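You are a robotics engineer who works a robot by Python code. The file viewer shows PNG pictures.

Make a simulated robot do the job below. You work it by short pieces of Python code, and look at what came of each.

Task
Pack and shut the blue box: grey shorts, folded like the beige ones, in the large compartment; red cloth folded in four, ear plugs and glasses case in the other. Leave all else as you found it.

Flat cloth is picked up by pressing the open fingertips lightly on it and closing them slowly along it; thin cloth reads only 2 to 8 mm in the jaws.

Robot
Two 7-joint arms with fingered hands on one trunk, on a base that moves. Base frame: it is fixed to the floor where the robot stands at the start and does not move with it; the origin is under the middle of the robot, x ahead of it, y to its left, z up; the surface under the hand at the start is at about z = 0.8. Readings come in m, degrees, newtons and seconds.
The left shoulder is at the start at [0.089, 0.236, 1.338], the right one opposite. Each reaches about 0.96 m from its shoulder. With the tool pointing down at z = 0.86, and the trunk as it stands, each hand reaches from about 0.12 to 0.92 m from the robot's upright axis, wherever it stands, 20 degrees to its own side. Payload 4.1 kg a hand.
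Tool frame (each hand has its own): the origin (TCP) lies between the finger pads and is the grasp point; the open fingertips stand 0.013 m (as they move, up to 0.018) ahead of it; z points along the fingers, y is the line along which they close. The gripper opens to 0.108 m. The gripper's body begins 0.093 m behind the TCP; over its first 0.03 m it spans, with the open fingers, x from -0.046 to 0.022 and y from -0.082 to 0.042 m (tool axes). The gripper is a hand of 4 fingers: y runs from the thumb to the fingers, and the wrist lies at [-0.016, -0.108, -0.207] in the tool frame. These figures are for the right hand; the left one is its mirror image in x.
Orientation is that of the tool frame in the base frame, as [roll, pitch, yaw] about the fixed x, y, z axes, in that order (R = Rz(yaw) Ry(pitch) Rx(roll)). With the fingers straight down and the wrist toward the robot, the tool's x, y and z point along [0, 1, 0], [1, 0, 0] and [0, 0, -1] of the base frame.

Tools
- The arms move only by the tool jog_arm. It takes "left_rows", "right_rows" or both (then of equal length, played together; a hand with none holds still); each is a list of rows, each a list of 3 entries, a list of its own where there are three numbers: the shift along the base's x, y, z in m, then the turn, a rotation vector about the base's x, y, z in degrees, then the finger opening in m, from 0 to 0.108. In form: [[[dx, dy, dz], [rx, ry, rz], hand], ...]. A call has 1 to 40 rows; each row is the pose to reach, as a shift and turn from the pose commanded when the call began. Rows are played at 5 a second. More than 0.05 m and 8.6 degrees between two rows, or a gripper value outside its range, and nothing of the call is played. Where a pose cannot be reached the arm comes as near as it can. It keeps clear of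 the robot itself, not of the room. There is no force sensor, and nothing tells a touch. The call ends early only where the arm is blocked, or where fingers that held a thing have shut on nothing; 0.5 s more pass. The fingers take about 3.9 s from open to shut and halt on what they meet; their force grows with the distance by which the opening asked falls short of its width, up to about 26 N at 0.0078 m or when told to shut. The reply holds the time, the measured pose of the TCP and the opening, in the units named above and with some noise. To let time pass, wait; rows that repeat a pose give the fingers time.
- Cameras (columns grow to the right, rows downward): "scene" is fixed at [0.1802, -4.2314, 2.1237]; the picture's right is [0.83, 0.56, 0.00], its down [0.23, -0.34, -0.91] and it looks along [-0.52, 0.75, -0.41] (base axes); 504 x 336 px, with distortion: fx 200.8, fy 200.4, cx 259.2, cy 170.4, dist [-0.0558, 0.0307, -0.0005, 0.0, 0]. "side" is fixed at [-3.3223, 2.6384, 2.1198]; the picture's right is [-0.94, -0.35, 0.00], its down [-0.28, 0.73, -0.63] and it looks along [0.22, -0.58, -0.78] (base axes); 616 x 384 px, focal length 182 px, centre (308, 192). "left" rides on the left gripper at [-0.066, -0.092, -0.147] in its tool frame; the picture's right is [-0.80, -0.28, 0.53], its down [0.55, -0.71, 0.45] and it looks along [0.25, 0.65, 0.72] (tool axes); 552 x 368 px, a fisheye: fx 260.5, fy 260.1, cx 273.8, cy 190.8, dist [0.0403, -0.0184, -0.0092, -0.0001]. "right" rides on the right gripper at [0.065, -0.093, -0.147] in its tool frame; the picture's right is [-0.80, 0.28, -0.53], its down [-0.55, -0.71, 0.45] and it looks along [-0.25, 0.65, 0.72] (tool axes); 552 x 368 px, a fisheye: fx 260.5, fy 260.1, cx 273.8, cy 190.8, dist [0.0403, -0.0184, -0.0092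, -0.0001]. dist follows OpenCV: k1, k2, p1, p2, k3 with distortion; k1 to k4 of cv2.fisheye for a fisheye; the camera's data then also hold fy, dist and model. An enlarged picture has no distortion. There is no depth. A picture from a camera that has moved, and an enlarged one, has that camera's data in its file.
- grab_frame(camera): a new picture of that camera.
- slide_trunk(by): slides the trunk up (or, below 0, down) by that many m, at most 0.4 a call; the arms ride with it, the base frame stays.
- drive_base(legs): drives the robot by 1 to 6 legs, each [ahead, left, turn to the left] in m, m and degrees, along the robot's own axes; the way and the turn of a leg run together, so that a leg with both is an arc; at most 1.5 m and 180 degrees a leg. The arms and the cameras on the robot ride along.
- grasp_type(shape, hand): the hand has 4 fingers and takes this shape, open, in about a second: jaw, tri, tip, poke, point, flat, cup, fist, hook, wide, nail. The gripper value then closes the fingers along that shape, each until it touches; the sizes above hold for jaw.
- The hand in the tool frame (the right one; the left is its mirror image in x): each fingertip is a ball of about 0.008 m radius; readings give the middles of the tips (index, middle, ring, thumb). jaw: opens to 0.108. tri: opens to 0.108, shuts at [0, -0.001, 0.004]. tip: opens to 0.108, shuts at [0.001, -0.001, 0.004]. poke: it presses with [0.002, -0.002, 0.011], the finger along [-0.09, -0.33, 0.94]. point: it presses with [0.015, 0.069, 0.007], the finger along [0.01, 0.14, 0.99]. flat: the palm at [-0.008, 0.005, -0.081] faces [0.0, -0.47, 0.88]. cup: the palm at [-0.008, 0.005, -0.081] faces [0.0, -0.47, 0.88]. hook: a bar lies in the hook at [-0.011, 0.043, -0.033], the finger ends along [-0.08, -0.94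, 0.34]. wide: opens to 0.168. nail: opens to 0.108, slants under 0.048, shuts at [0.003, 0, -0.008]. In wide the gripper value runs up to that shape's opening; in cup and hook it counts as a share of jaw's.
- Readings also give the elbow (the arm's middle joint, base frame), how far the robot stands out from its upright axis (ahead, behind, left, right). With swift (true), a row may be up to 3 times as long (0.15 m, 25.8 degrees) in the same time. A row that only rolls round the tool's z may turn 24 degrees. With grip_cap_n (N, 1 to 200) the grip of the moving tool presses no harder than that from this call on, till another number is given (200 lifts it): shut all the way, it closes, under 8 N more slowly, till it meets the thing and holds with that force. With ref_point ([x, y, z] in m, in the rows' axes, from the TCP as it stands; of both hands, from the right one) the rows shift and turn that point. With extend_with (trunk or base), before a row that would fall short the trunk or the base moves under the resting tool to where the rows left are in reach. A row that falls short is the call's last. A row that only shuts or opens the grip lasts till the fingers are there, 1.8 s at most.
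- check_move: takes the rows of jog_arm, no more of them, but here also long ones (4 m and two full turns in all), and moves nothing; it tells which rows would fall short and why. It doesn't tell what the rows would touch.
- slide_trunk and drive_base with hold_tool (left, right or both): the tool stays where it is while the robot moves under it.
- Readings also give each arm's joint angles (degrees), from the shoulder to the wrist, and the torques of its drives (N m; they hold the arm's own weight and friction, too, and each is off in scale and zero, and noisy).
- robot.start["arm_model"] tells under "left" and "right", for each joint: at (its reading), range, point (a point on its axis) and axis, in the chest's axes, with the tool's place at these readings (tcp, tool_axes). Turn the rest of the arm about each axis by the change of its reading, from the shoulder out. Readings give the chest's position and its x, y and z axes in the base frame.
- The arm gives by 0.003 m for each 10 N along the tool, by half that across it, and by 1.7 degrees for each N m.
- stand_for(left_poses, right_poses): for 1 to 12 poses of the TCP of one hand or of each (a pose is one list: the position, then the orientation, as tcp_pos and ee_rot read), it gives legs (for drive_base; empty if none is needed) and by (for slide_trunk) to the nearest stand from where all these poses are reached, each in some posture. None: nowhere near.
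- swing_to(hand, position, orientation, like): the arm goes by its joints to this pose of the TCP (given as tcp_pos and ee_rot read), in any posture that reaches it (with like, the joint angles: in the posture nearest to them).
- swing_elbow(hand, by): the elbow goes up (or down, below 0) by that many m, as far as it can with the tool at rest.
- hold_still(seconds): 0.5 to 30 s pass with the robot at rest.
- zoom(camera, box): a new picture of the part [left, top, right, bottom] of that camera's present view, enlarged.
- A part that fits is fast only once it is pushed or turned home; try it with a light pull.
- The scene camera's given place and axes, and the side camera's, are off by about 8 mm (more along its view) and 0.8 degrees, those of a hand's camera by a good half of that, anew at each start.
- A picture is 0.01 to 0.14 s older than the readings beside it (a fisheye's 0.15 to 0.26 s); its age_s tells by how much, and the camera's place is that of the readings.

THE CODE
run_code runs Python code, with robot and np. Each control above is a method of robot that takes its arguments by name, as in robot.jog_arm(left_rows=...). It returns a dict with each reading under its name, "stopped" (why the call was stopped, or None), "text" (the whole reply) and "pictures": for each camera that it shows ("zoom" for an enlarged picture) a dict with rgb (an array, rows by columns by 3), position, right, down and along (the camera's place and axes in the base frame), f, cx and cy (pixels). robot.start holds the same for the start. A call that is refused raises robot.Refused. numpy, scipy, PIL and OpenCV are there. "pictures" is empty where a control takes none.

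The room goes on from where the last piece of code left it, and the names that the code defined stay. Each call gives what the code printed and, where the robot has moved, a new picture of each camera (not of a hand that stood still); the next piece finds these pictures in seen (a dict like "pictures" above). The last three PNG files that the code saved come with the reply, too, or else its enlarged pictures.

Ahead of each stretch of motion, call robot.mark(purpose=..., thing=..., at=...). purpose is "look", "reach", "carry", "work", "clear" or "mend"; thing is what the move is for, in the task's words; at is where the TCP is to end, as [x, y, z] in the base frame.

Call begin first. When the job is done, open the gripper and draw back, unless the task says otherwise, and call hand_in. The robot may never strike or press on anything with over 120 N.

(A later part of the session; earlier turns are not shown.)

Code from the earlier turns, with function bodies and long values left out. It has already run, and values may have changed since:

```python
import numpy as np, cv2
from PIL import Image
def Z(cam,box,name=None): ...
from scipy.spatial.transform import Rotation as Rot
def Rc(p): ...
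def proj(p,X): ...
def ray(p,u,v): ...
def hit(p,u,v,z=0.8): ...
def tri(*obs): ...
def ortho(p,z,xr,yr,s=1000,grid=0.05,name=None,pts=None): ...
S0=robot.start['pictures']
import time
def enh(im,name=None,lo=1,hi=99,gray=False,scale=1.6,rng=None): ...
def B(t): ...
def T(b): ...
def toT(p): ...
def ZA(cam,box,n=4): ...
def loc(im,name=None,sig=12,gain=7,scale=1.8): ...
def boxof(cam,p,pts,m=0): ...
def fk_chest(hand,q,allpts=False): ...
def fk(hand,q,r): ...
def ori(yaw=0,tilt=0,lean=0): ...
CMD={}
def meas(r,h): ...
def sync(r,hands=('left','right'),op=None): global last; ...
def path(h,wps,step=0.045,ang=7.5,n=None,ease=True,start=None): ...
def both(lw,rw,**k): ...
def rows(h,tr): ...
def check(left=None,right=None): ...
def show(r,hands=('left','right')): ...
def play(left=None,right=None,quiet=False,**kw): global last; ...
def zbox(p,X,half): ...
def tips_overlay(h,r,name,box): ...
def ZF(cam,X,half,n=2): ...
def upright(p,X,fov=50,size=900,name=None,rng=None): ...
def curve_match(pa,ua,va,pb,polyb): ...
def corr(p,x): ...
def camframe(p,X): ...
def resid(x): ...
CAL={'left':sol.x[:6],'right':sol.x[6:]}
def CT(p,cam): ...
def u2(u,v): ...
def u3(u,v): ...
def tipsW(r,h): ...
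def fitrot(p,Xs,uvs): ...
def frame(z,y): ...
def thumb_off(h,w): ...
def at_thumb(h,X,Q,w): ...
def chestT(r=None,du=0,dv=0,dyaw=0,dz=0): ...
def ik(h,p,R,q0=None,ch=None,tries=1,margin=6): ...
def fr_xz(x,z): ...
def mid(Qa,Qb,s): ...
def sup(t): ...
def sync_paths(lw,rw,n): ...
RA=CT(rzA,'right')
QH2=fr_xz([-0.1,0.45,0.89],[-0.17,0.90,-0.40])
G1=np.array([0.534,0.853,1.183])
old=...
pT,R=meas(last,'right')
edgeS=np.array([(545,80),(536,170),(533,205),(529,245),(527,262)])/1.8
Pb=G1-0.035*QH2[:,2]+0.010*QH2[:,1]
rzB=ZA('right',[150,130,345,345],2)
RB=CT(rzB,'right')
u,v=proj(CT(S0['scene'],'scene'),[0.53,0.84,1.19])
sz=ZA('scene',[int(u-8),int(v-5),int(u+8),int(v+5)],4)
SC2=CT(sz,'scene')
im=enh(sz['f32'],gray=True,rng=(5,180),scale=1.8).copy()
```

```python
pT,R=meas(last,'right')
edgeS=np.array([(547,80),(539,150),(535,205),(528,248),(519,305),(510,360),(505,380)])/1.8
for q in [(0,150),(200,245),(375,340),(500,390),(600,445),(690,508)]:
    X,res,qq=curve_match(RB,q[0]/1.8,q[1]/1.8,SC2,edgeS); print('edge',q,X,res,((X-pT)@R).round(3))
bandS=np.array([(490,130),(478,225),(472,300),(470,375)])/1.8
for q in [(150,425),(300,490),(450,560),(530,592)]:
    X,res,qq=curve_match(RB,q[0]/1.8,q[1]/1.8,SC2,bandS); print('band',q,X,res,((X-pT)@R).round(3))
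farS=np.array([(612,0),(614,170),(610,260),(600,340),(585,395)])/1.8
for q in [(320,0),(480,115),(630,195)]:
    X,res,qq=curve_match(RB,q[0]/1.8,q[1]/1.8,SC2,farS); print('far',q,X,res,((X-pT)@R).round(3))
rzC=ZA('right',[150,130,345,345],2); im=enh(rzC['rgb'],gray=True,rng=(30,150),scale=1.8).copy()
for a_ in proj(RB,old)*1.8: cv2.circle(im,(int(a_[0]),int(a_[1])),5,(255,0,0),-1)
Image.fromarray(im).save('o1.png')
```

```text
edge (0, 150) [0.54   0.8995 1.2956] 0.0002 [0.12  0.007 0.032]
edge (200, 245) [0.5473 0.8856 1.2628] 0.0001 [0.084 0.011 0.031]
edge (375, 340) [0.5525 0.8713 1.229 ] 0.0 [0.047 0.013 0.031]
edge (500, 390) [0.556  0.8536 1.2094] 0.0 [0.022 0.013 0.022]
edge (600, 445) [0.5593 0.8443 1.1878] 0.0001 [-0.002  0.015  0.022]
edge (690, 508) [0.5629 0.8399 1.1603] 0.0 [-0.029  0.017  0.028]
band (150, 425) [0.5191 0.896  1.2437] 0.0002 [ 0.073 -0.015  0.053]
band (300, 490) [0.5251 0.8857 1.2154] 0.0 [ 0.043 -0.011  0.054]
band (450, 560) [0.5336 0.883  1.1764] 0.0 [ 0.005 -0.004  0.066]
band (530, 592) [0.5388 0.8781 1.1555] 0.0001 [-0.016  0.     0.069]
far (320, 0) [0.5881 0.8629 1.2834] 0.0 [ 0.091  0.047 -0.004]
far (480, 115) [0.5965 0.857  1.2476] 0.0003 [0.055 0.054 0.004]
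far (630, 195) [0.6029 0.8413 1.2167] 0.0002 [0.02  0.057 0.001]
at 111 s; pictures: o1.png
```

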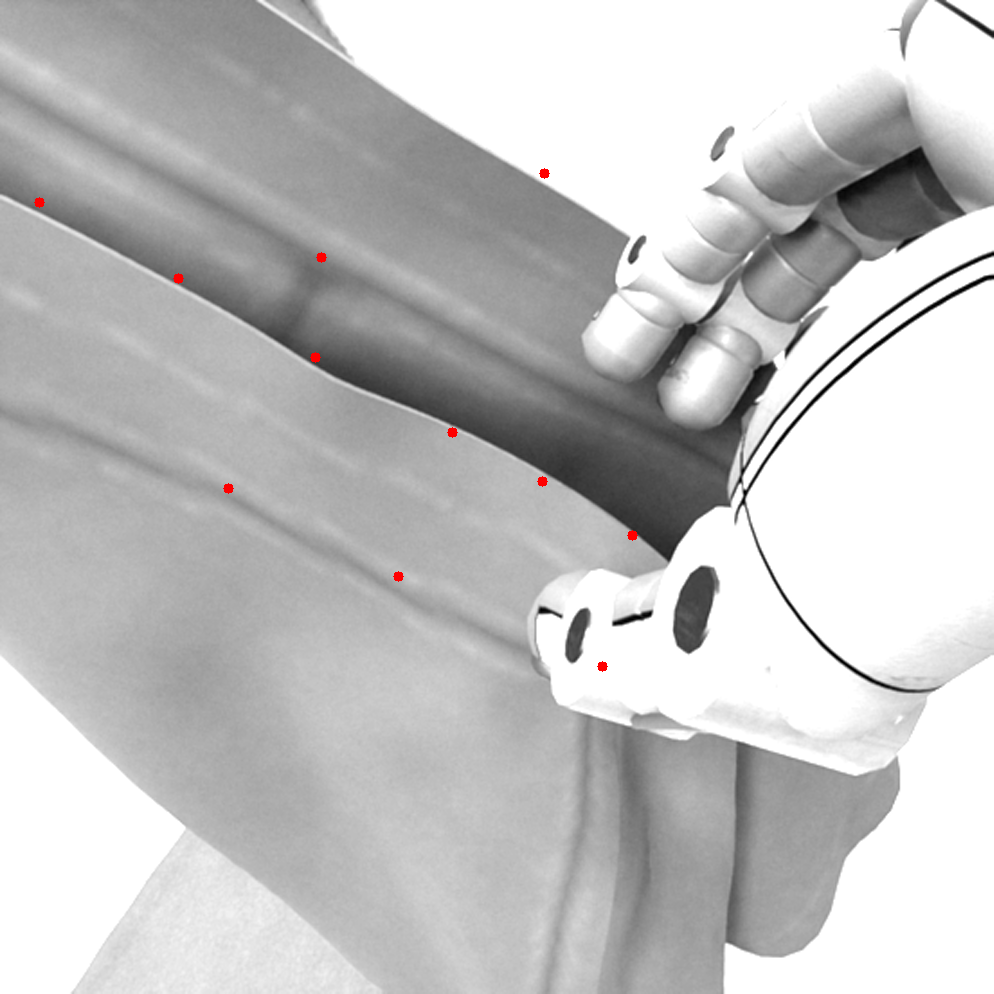

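```python
p0=CMD['right'][0].copy()
tp=lambda x,y,z: p0+QH2@np.array([x,y,z])
rt=[[tp(0,0.005,0.008),QH2,0.037],[tp(0,0.003,0.019),QH2,0.037],[tp(0,-0.002,0.030),QH2,0.037],[tp(0,-0.006,0.040),QH2,0.037],[tp(0,-0.007,0.044),QH2,0.037]]
robot.mark(purpose='reach',thing='grey shorts',at=B(tp(0,-0.003,0.044)).tolist())
r=play(right=rt)
rzB=ZA('right',[175,165,345,345],1); enh(rzB['rgb'],'o1.png',gray=True,rng=(10,190),scale=1.8);
```

```text
right T [0.5339 0.862  1.1798] err [-0.0015  0.0003  0.0004] rot err 0.4 w 0.0361 q [41.5, 25.4, -35.5, 113.3, 48.3, -49.9, 79.8] tq [21.5, 5.84, 7.14, 7.51, -1.15, 1.76, -0.13] elbow [0.26 0.42 1.08]
t 112.1 stopped None
at 112 s; pictures: scene, right, side, o1.png
```

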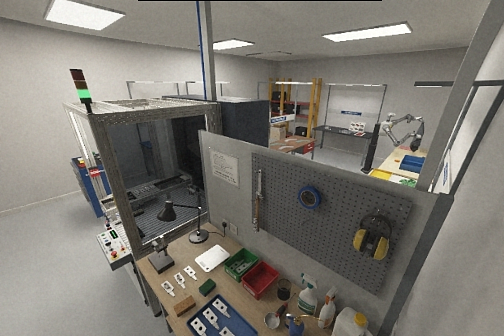

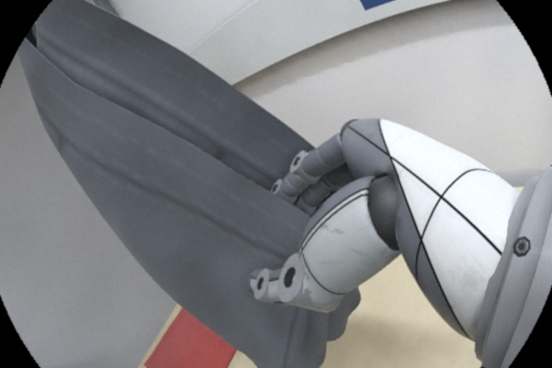

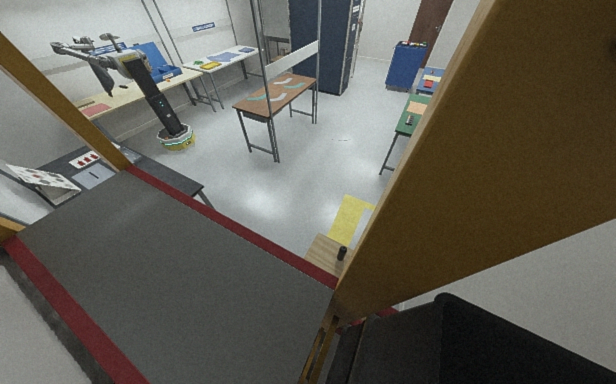

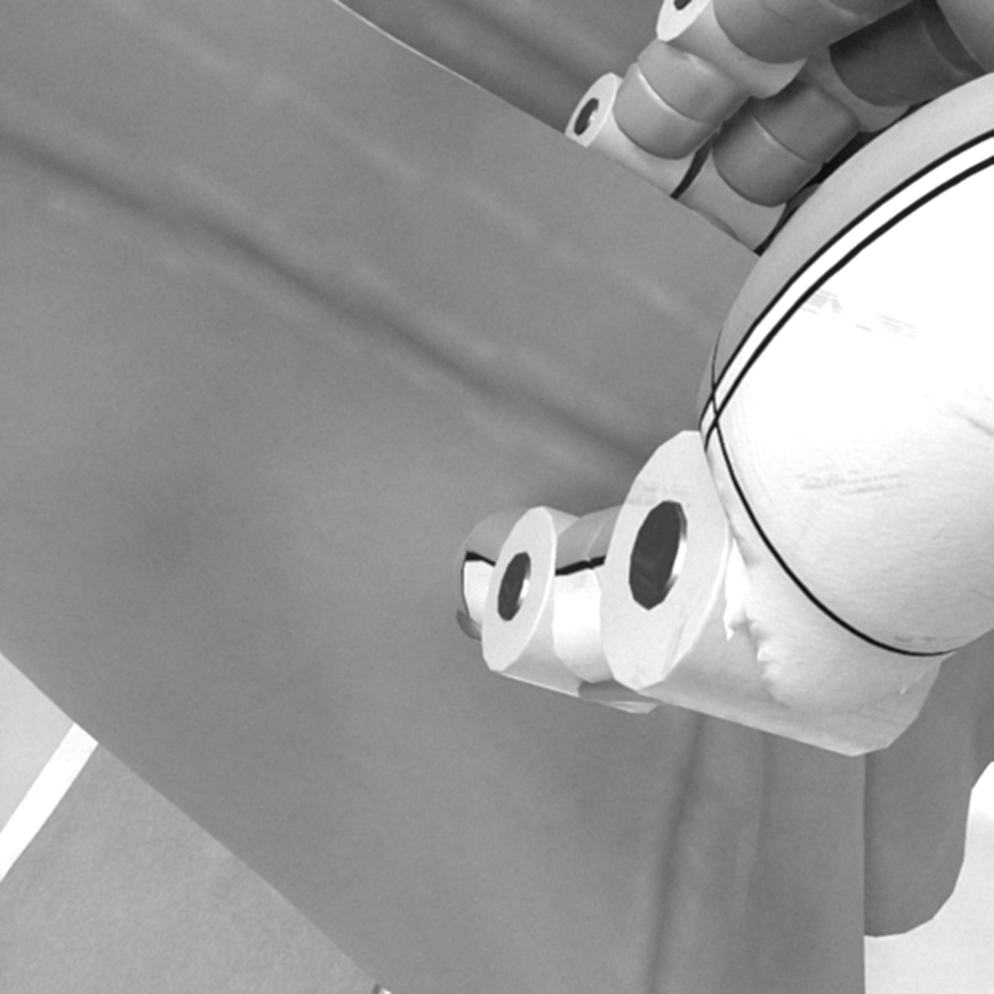

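```python
rt=[[tp(0,-0.005,0.045),QH2,0.030],[tp(0,-0.002,0.045),QH2,0.024],[tp(0,0.001,0.045),QH2,0.018],[tp(0,0.002,0.045),QH2,0.012],[tp(0,0.002,0.045),QH2,0.0]]
r=play(right=rt); print(r['right_fingertips'])
rzB=ZA('right',[175,165,345,345],1); enh(rzB['rgb'],'o1.png',gray=True,rng=(10,190),scale=1.8)
QP=fr_xz([0,0,-1],[0.77,-0.54,-0.40]); QLh=frame([0.40,-0.85,-0.34],[0.906,0.42,0])
print(ik('right',[0.52,0.66,1.32],ori(0,35)),ik('right',[0.58,0.72,1.38],QP,tries=3),ik('left',[0.46,0.95,1.11],QLh,tries=3))
```

```text
right T [0.5427 0.8644 1.1795] err [-0.0014  0.0001  0.0003] rot err 0.3 w 0.0099 q [42.4, 25.1, -35.6, 111.5, 49.1, -49.2, 79.0] tq [22.71, 5.13, 7.5, 7.1, -1.17, 1.75, -0.09] elbow [0.26 0.43 1.09]
t 117.5 stopped None
[[0.009, 0.0095, 0.0029], [-0.0102, 0.0086, 0.0005], [-0.027, 0.0089, 0.0009], [0.002, -0.0022, -0.0006]]
(array([ 74.,  55., -61., 138.,  21., -99.,  88.]), np.float64(0.0), np.float64(0.0), array([0.31, 0.32, 1.34])) (array([ 99.,  48., -79., 122.,  32., -86.,  22.]), np.float64(0.0), np.float64(0.0), array([0.33, 0.4 , 1.46])) (array([   2.,   31.,    4.,  124., -131.,   49., -113.]), np.float64(0.0), np.float64(0.0), array([0.02, 1.21, 1.  ]))
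at 118 s; pictures: scene, right, side, o1.png
```

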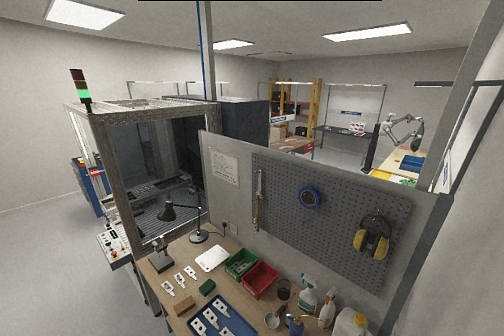

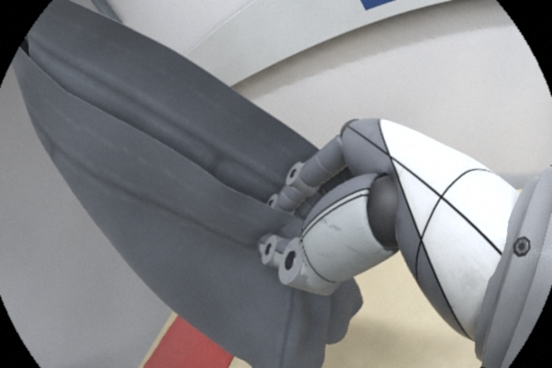

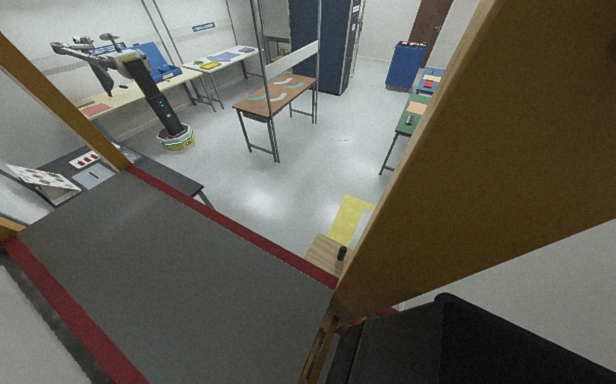

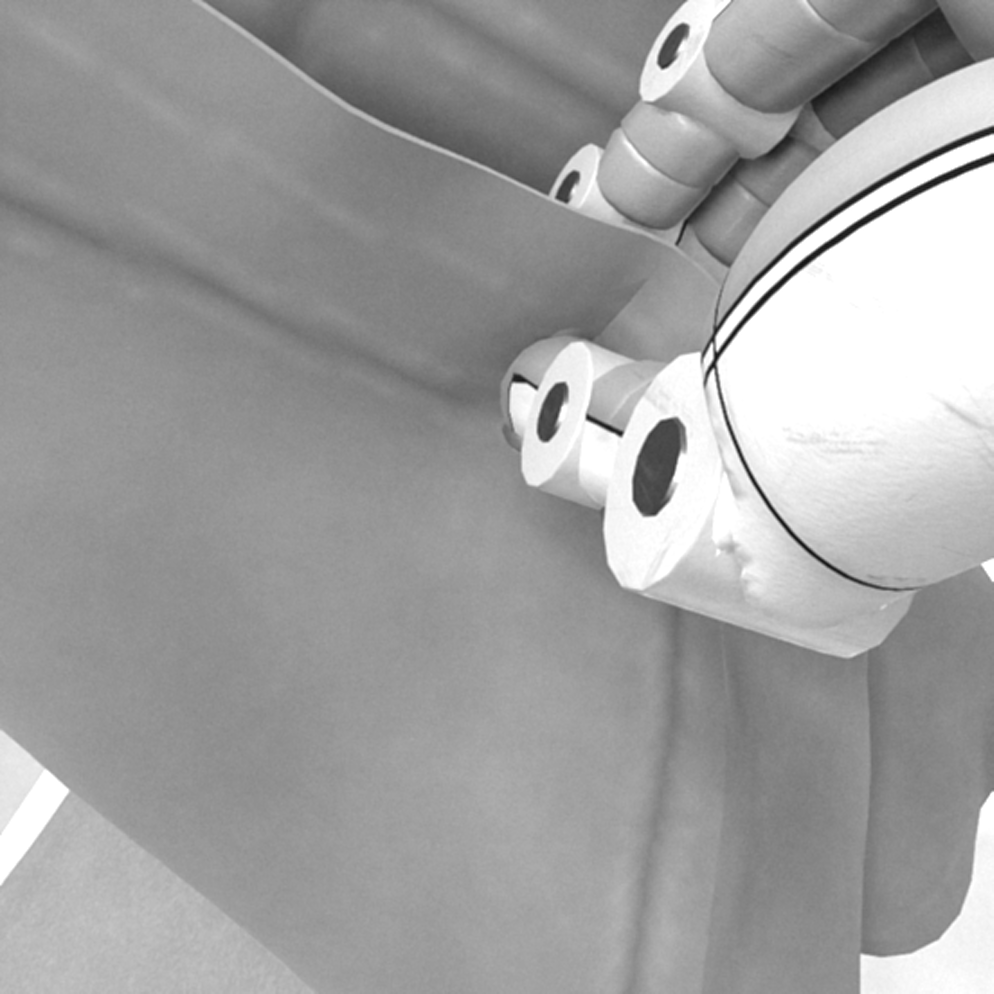

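```python
QR3=ori(0,35); QL4=ori(10,40)
def orbit(n):
    lt=[];rt=[]; L0=CMD['left'][0].copy(); R0_=CMD['right'][0].copy(); L1=np.array([0.55,0.96,1.36])
    d0=R0_-L0; a0=np.arctan2(-d0[1],-d0[2]); Ql=CMD['left'][1]; Qr=CMD['right'][1]
    w=np.ones(n); w[0]=w[-1]=0.5
    for s in np.clip(np.cumsum(w)/w.sum(),0,1):
        Lp=L0+(L1-L0)*s; a=a0+(np.pi/2-a0)*s; rad=0.301-0.008*min(1,s*4)
        lt.append([Lp,mid(Ql,QL4,s),0.0]); rt.append([Lp+np.array([d0[0]*(1-s),-rad*np.sin(a),-rad*np.cos(a)]),mid(Qr,QR3,s),0.0])
    return lt,rt
lt,rt=orbit(16); c=check(lt,rt)
if 'every row' in c['text']:
    robot.mark(purpose='work',thing='grey shorts',at=B(rt[-1][0]).tolist())
    r=play(lt,rt)
```

```text
CHECK every row is in reach
left fingertips at the last pose, as now bent (base frame): [[0.671, 0.876, 1.361], [0.663, 0.896, 1.358], [0.66, 0.912, 1.361], [0.66, 0.883, 1.358]]
right fingertips at the last pose, as now bent (base frame): [[0.639, 0.602, 1.363], [0.632, 0.585, 1.362], [0.626, 0.567, 1.362], [0.626, 0.598, 1.361]]
left T [0.5485 0.9595 1.3613] err [-0.0015 -0.0005  0.0013] rot err 0.3 w 0.0 q [97.3, 69.3, -86.9, 136.5, 24.5, -91.2, 105.0] tq [18.07, 5.19, 9.39, -1.42, -1.44, -0.63, -0.1] elbow [0.25 1.27 1.47]
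right T [0.5492 0.667  1.3604] err [-0.0008  0.      0.0004] rot err 0.2 w 0.0 q [71.5, 46.9, -48.0, 131.2, 21.6, -102.3, 74.9] tq [22.44, 10.22, 9.01, 0.09, -1.94, 0.41, 0.07] elbow [0.33 0.35 1.3 ]
t 123.9 stopped None
at 124 s; pictures: scene, right, left, side
```

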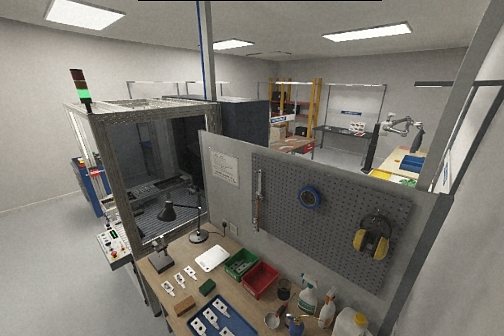

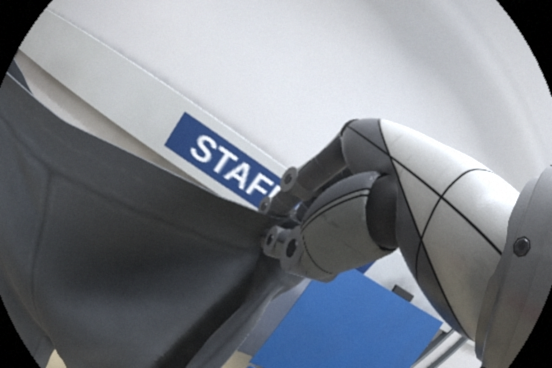

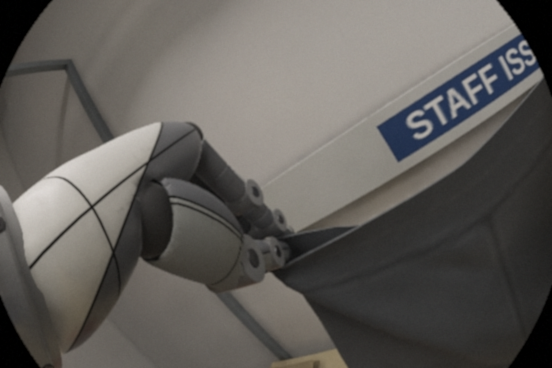

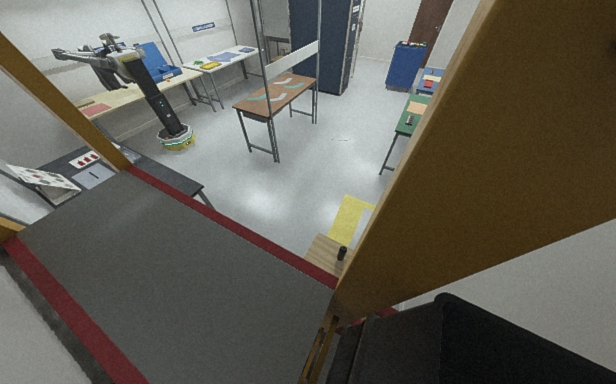

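```python
rzB=ZA('right',[40,170,330,368],1); enh(rzB['rgb'],'o1.png',gray=True,rng=(10,190),scale=1.8)
lzB=ZA('left',[220,170,510,368],1); enh(lzB['rgb'],'o2.png',gray=True,rng=(5,130),scale=1.8)
u,v=proj(CT(S0['side'],'side'),[0.55,0.85,1.1]); dz=ZA('side',[int(u-30),int(v-19),int(u+30),int(v+19)],2); enh(dz['rgb'],'o3.png',scale=1.6);
```

```text
at 126 s; pictures: o1.png, o2.png, o3.png
```

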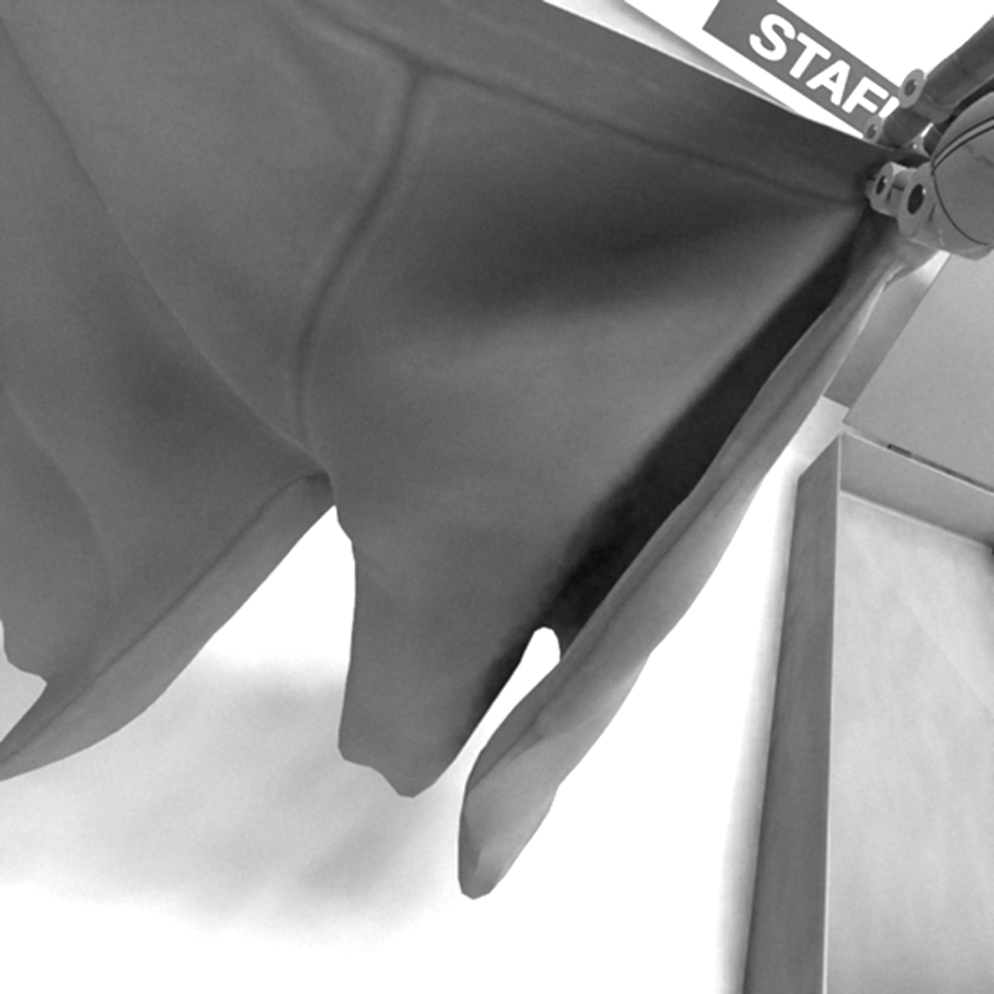

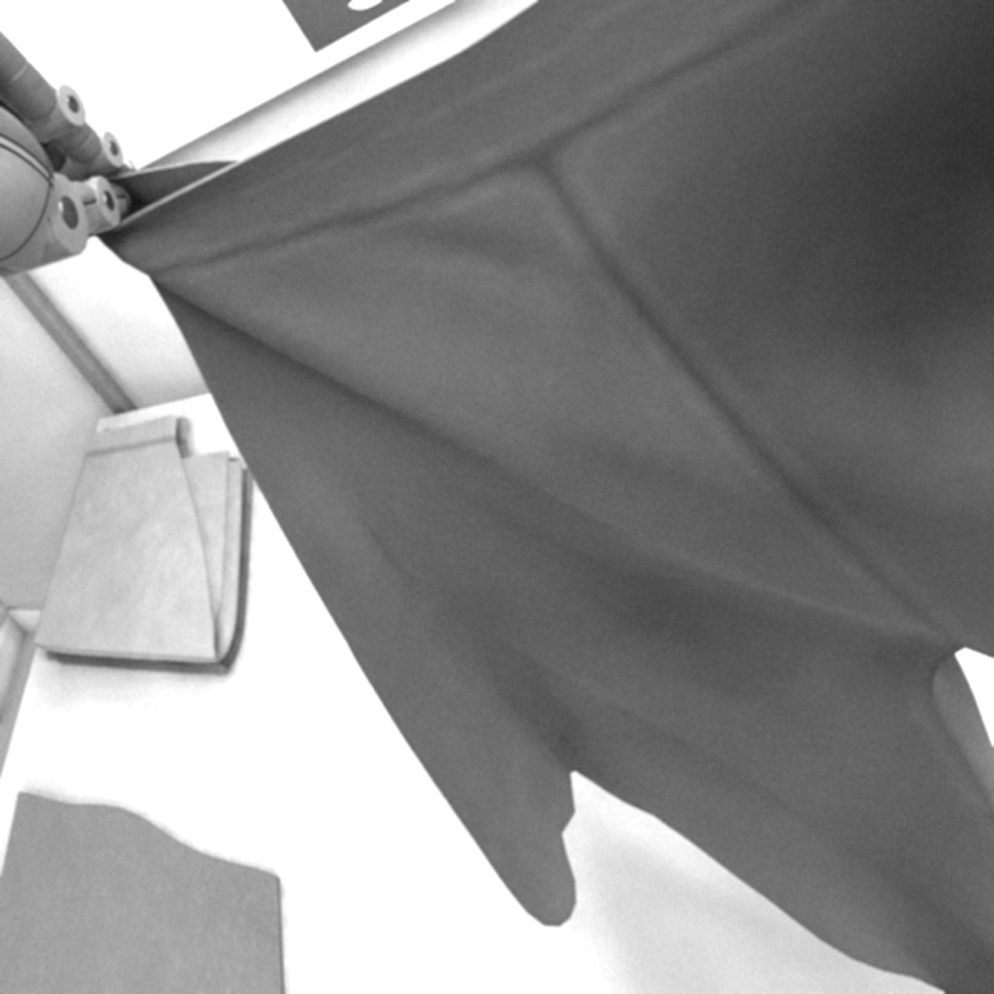

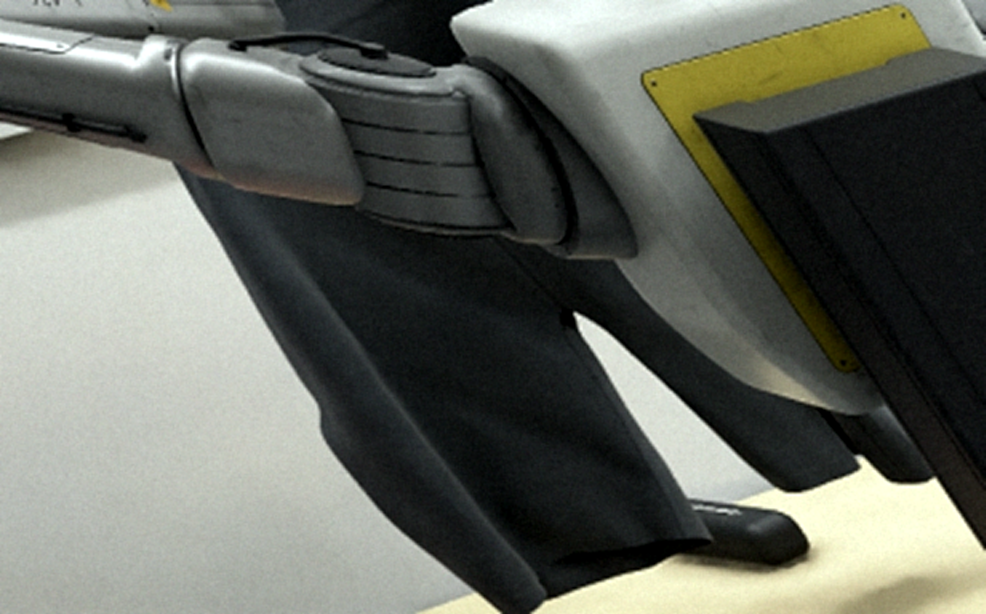

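```python
QP=fr_xz([0,0.25,-1],[0.77,-0.50,-0.42]); QLh=frame([0.40,-0.85,-0.34],[0.906,0.42,0])
lt=path('left',[((0.545,0.945,1.29),None,0.012)],n=4)
lt+=path('left',[((0.50,0.97,1.30),mid(QL4,QLh,0.15),0.04),((0.45,1.0,1.22),mid(QL4,QLh,0.6),0.06),((0.46,0.99,1.14),QLh,0.075)],start=lt[-1],n=16)
rt=path('right',[((0.58,0.72,1.41),QP,0.0)],n=15); rt+=[rt[-1]]*(len(lt)-len(rt))
print([round(np.linalg.norm(a[0]-b[0]),2) for a,b in zip(lt,rt)])
c=check(lt,rt)
if 'every row' in c['text']:
    robot.mark(purpose='mend',thing='grey shorts',at=B([0.46,0.99,1.14]).tolist())
    r=play(lt,rt)
```

```text
[np.float64(0.29), np.float64(0.28), np.float64(0.28), np.float64(0.28), np.float64(0.28), np.float64(0.28), np.float64(0.29), np.float64(0.3), np.float64(0.31), np.float64(0.32), np.float64(0.33), np.float64(0.34), np.float64(0.35), np.float64(0.36), np.float64(0.37), np.float64(0.38), np.float64(0.38), np.float64(0.39), np.float64(0.4), np.float64(0.4)]
CHECK left hand would fall short: row 11, 12, 13, 14, 15, 16, 17, 18, 19, 20 (row 11: the arm would meet the robot's body; short by 0.006 m and 2.0 degrees; another posture of the arm reaches the last pose; with extend_with the robot looks for a place from which the rows are in reach)
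left fingertips at the last pose, as now bent (base frame): [[0.585, 0.92, 1.148], [0.576, 0.926, 1.13], [0.573, 0.935, 1.116], [0.574, 0.923, 1.142]]
right fingertips at the last pose, as now bent (base frame): [[0.671, 0.652, 1.399], [0.671, 0.642, 1.419], [0.668, 0.632, 1.434], [0.663, 0.646, 1.408]]
at 129 s; pictures: scene, side
```

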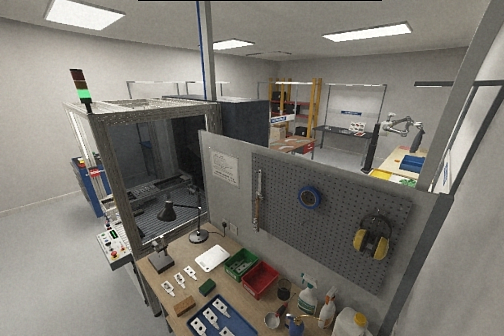

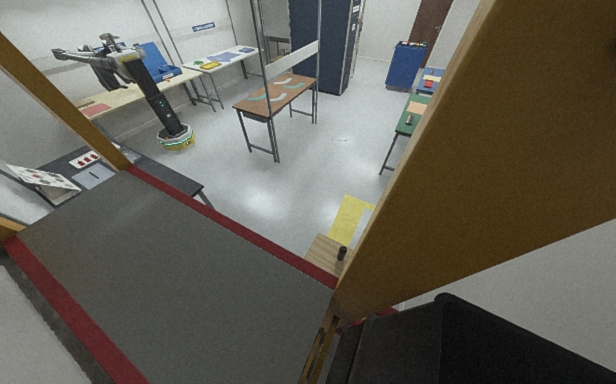

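```python
lt=path('left',[((0.555,0.945,1.29),None,0.012)],n=4)
lt+=path('left',[((0.535,0.99,1.30),mid(QL4,QLh,0.15),0.04),((0.53,1.02,1.22),mid(QL4,QLh,0.6),0.06),((0.52,1.0,1.15),QLh,0.075)],start=lt[-1],n=16)
rt=path('right',[((0.61,0.72,1.41),QP,0.0)],n=15); rt+=[rt[-1]]*(len(lt)-len(rt))
print([round(float(np.linalg.norm(a[0]-b[0])),2) for a,b in zip(lt,rt)])
c=check(lt,rt)
if 'every row' in c['text']:
    robot.mark(purpose='mend',thing='grey shorts',at=B([0.52,1.0,1.15]).tolist())
    r=play(lt,rt)
```

```text
[0.29, 0.28, 0.28, 0.28, 0.28, 0.3, 0.31, 0.31, 0.32, 0.33, 0.34, 0.35, 0.36, 0.36, 0.37, 0.38, 0.38, 0.39, 0.39, 0.39]
CHECK every row is in reach
left fingertips at the last pose, as now bent (base frame): [[0.646, 0.922, 1.158], [0.637, 0.929, 1.14], [0.634, 0.938, 1.126], [0.634, 0.925, 1.152]]
right fingertips at the last pose, as now bent (base frame): [[0.701, 0.649, 1.399], [0.701, 0.638, 1.419], [0.698, 0.629, 1.434], [0.692, 0.643, 1.408]]
left T [0.5178 0.9994 1.1514] err [-0.0022 -0.0006  0.0014] rot err 0.1 w 0.0757 q [25.9, 75.6, -50.3, 122.0, -17.7, -23.8, 168.0] tq [13.32, 14.33, 10.09, 3.48, -0.53, 0.0, -0.13] elbow [0.09 1.37 1.24]
right T [0.608  0.7193 1.4108] err [-0.002  -0.0007  0.0008] rot err 0.4 w 0.0 q [92.9, 46.3, -70.5, 117.3, 24.7, -86.6, 23.9] tq [25.65, 9.17, 10.05, -1.86, -2.24, 0.15, -0.02] elbow [0.34 0.4  1.42]
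t 134.7 stopped None
at 135 s; pictures: scene, right, left, side
```

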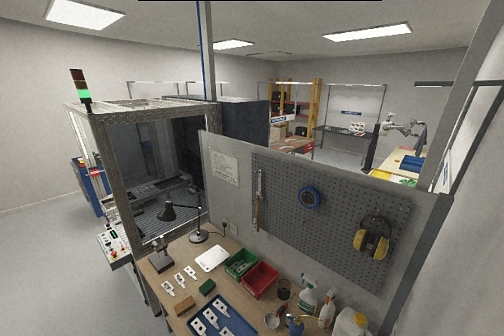

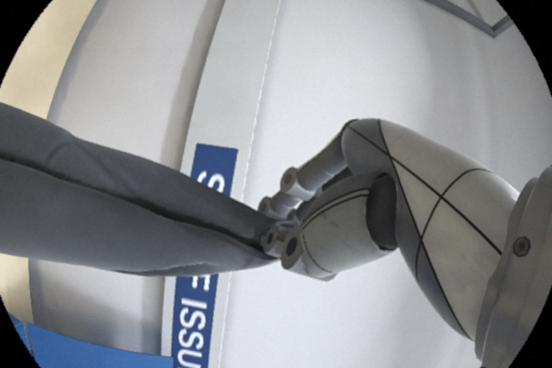

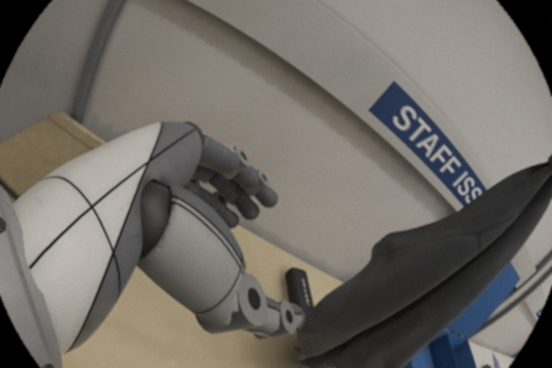

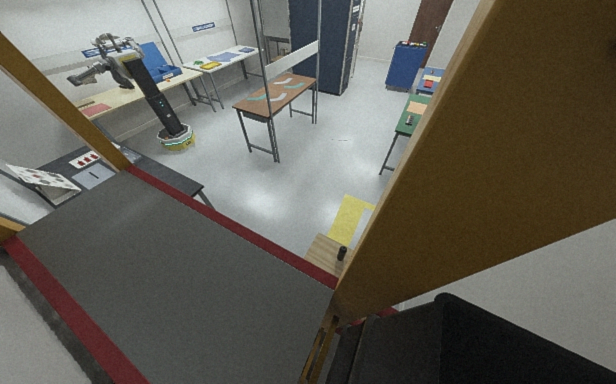

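```python
SL=robot.grab_frame(camera='left')['pictures']['left']
lzA=ZA('left',[270,240,440,368],2); LA=CT(lzA,'left'); UA=upright(corr(lzA,CAL['left']),[0.54,0.73,1.08],fov=50,size=1000,name='o1.png',rng=(5,110))
u,v=proj(CT(S0['scene'],'scene'),[0.58,0.72,1.13]); sz=ZA('scene',[int(u-22),int(v-15),int(u+22),int(v+15)],3); enh(sz['f32'],'o2.png',gray=True,rng=(5,150),scale=2)
rzA=ZA('right',[0,80,150,280],2); enh(rzA['rgb'],'o3.png',gray=True,rng=(10,170),scale=1.8);
```

```text
at 139 s; pictures: o1.png, o2.png, o3.png
```

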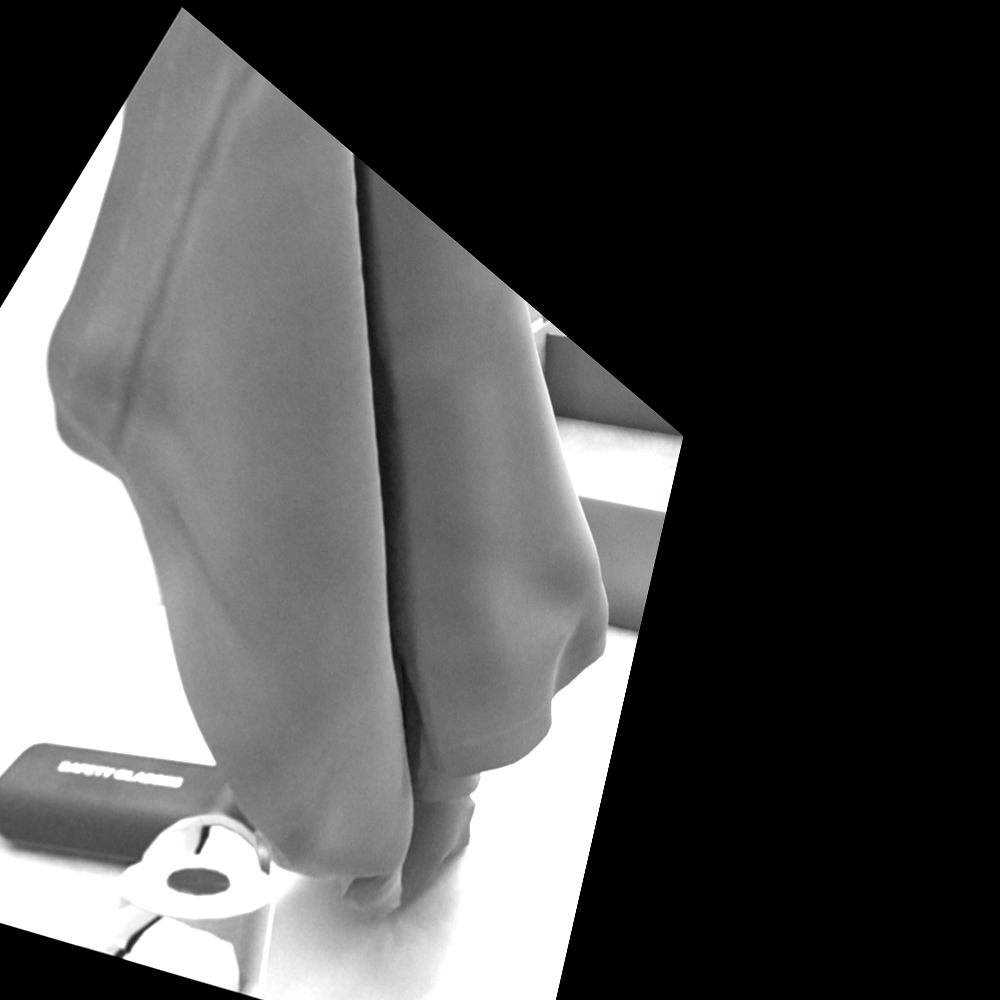

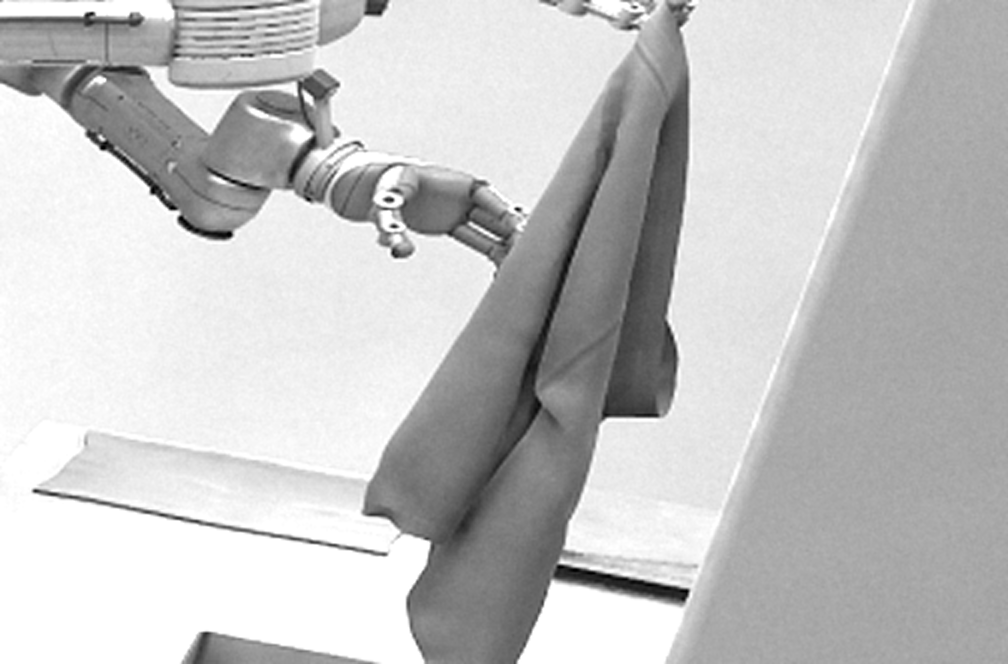

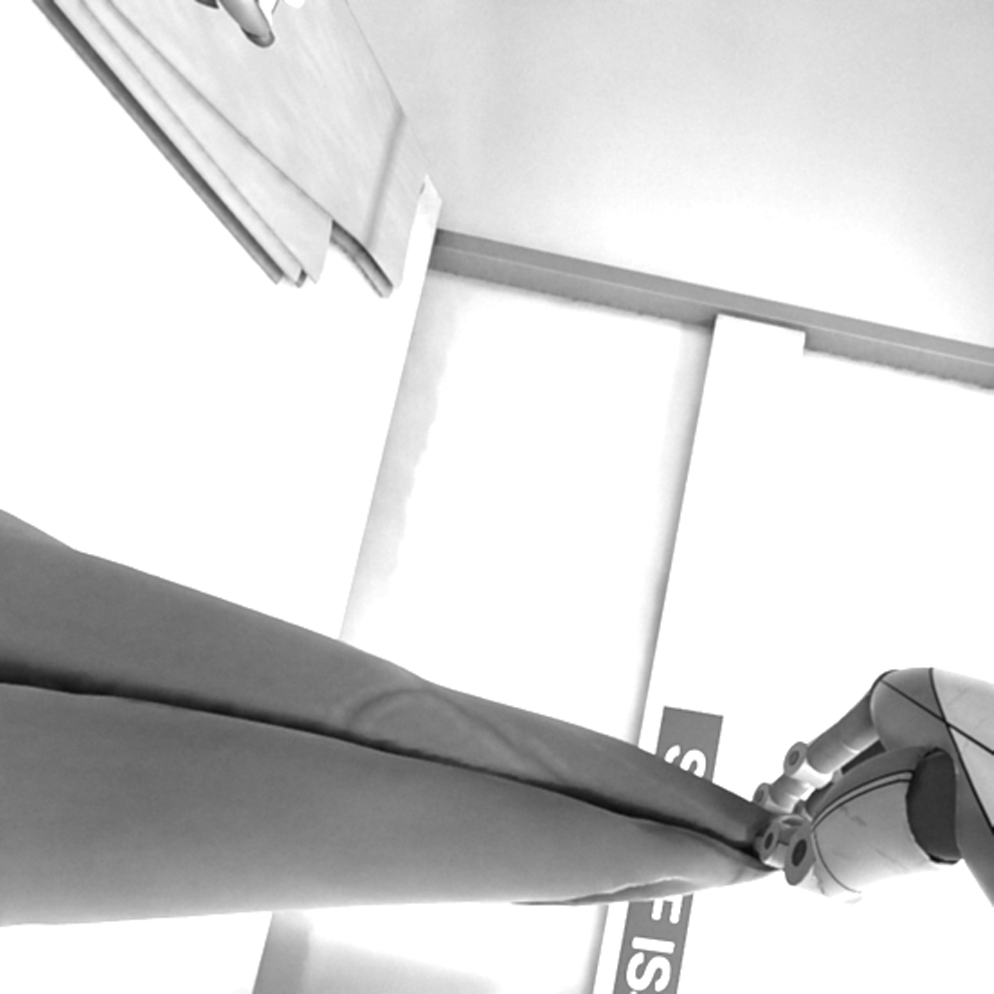

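```python
SC=CT(sz,'scene')
print('rim',tri((UA,50,365),(SC,678/2,368/2)),'bottom',tri((UA,62,440),(SC,660/2,414/2)),'bandbottom',tri((UA,120,476),(SC,606/2,416/2)))
print('hem',hit(UA,385,910,0.8))
Rz=lambda a: Rot.from_euler('z',a,degrees=True).as_matrix()
QP2=Rz(95)@QP
rt=path('right',[((0.59,0.72,1.415),QP2,0.0)],ang=5.5)
c=check(right=rt); print(len(rt))
```

```text
rim (array([0.7076, 0.7726, 1.1184]), array([0.0073, 0.0073])) bottom (array([0.7095, 0.7683, 1.0809]), array([0.0122, 0.0122])) bandbottom (array([0.6754, 0.7729, 1.0721]), array([0.0139, 0.0139]))
hem [0.62083601 0.70213459 0.8       ]
CHECK every row is in reach
right fingertips at the last pose, as now bent (base frame): [[0.662, 0.651, 1.403], [0.673, 0.653, 1.424], [0.683, 0.65, 1.439], [0.668, 0.644, 1.413]]
18
at 139 s; pictures: scene, side
```

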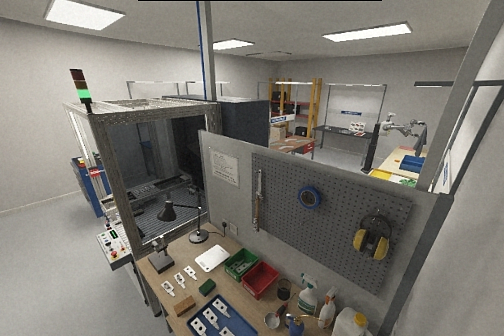

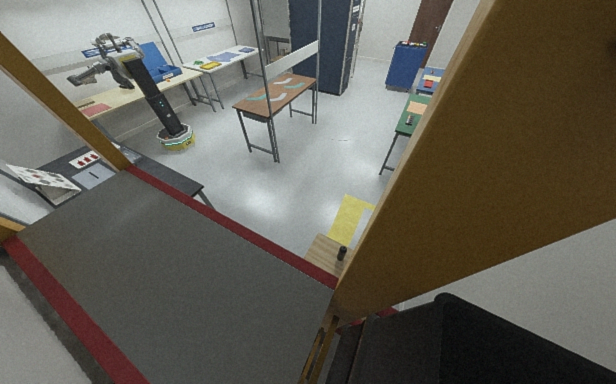

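```python
QP2=Rz(85)@QP
rt=path('right',[((0.59,0.72,1.41),QP2,0.0)],ang=5.5)
robot.mark(purpose='mend',thing='grey shorts',at=B([0.59,0.72,1.41]).tolist())
r=play(right=rt)
```

```text
right T [0.5895 0.7191 1.4099] err [-0.0005 -0.0009 -0.0001] rot err 0.5 w 0.0 q [77.8, 57.4, -39.9, 90.9, 140.2, -55.9, -106.6] tq [26.72, 12.96, 10.24, 0.65, 0.17, 1.91, 0.0] elbow [0.3  0.31 1.37]
t 144.0 stopped None
at 144 s; pictures: scene, right, side
```

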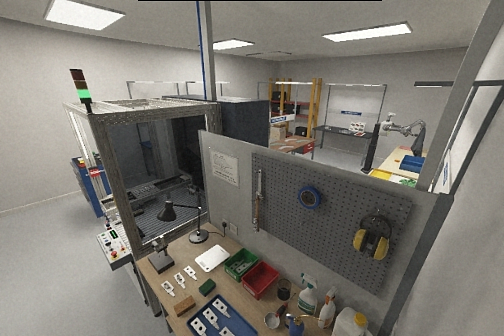

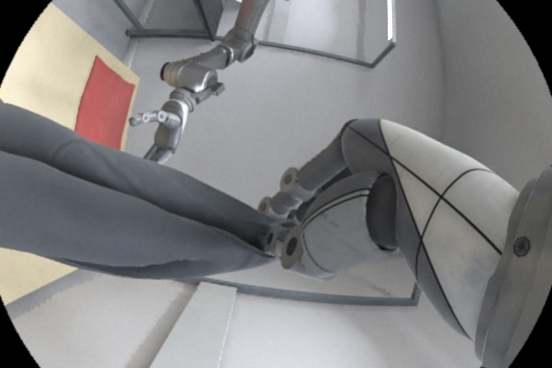

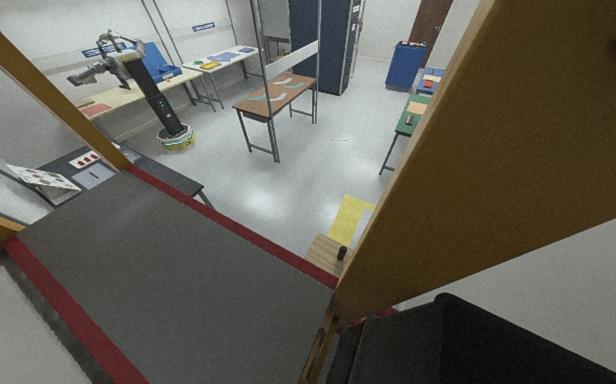

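```python
time.sleep(2)
SL=robot.grab_frame(camera='left')['pictures']['left']
lzA=ZA('left',zbox(SL,[0.55,0.81,1.09],65),1); LA=CT(lzA,'left'); UA=upright(corr(lzA,CAL['left']),[0.55,0.81,1.09],fov=36,size=1000,name='o1.png',rng=(5,110))
u,v=proj(CT(S0['side'],'side'),[0.55,0.83,1.08]); dz=ZA('side',[int(u-15),int(v-10),int(u+15),int(v+10)],2); enh(dz['f32'],'o2.png',gray=True,rng=(5,110),scale=1.8)
u,v=proj(CT(S0['scene'],'scene'),[0.55,0.8,1.1]); sz=ZA('scene',[int(u-12),int(v-8),int(u+12),int(v+8)],2); enh(sz['f32'],'o3.png',gray=True,rng=(5,150),scale=2);
```

```text
at 146 s; pictures: o1.png, o2.png, o3.png
```

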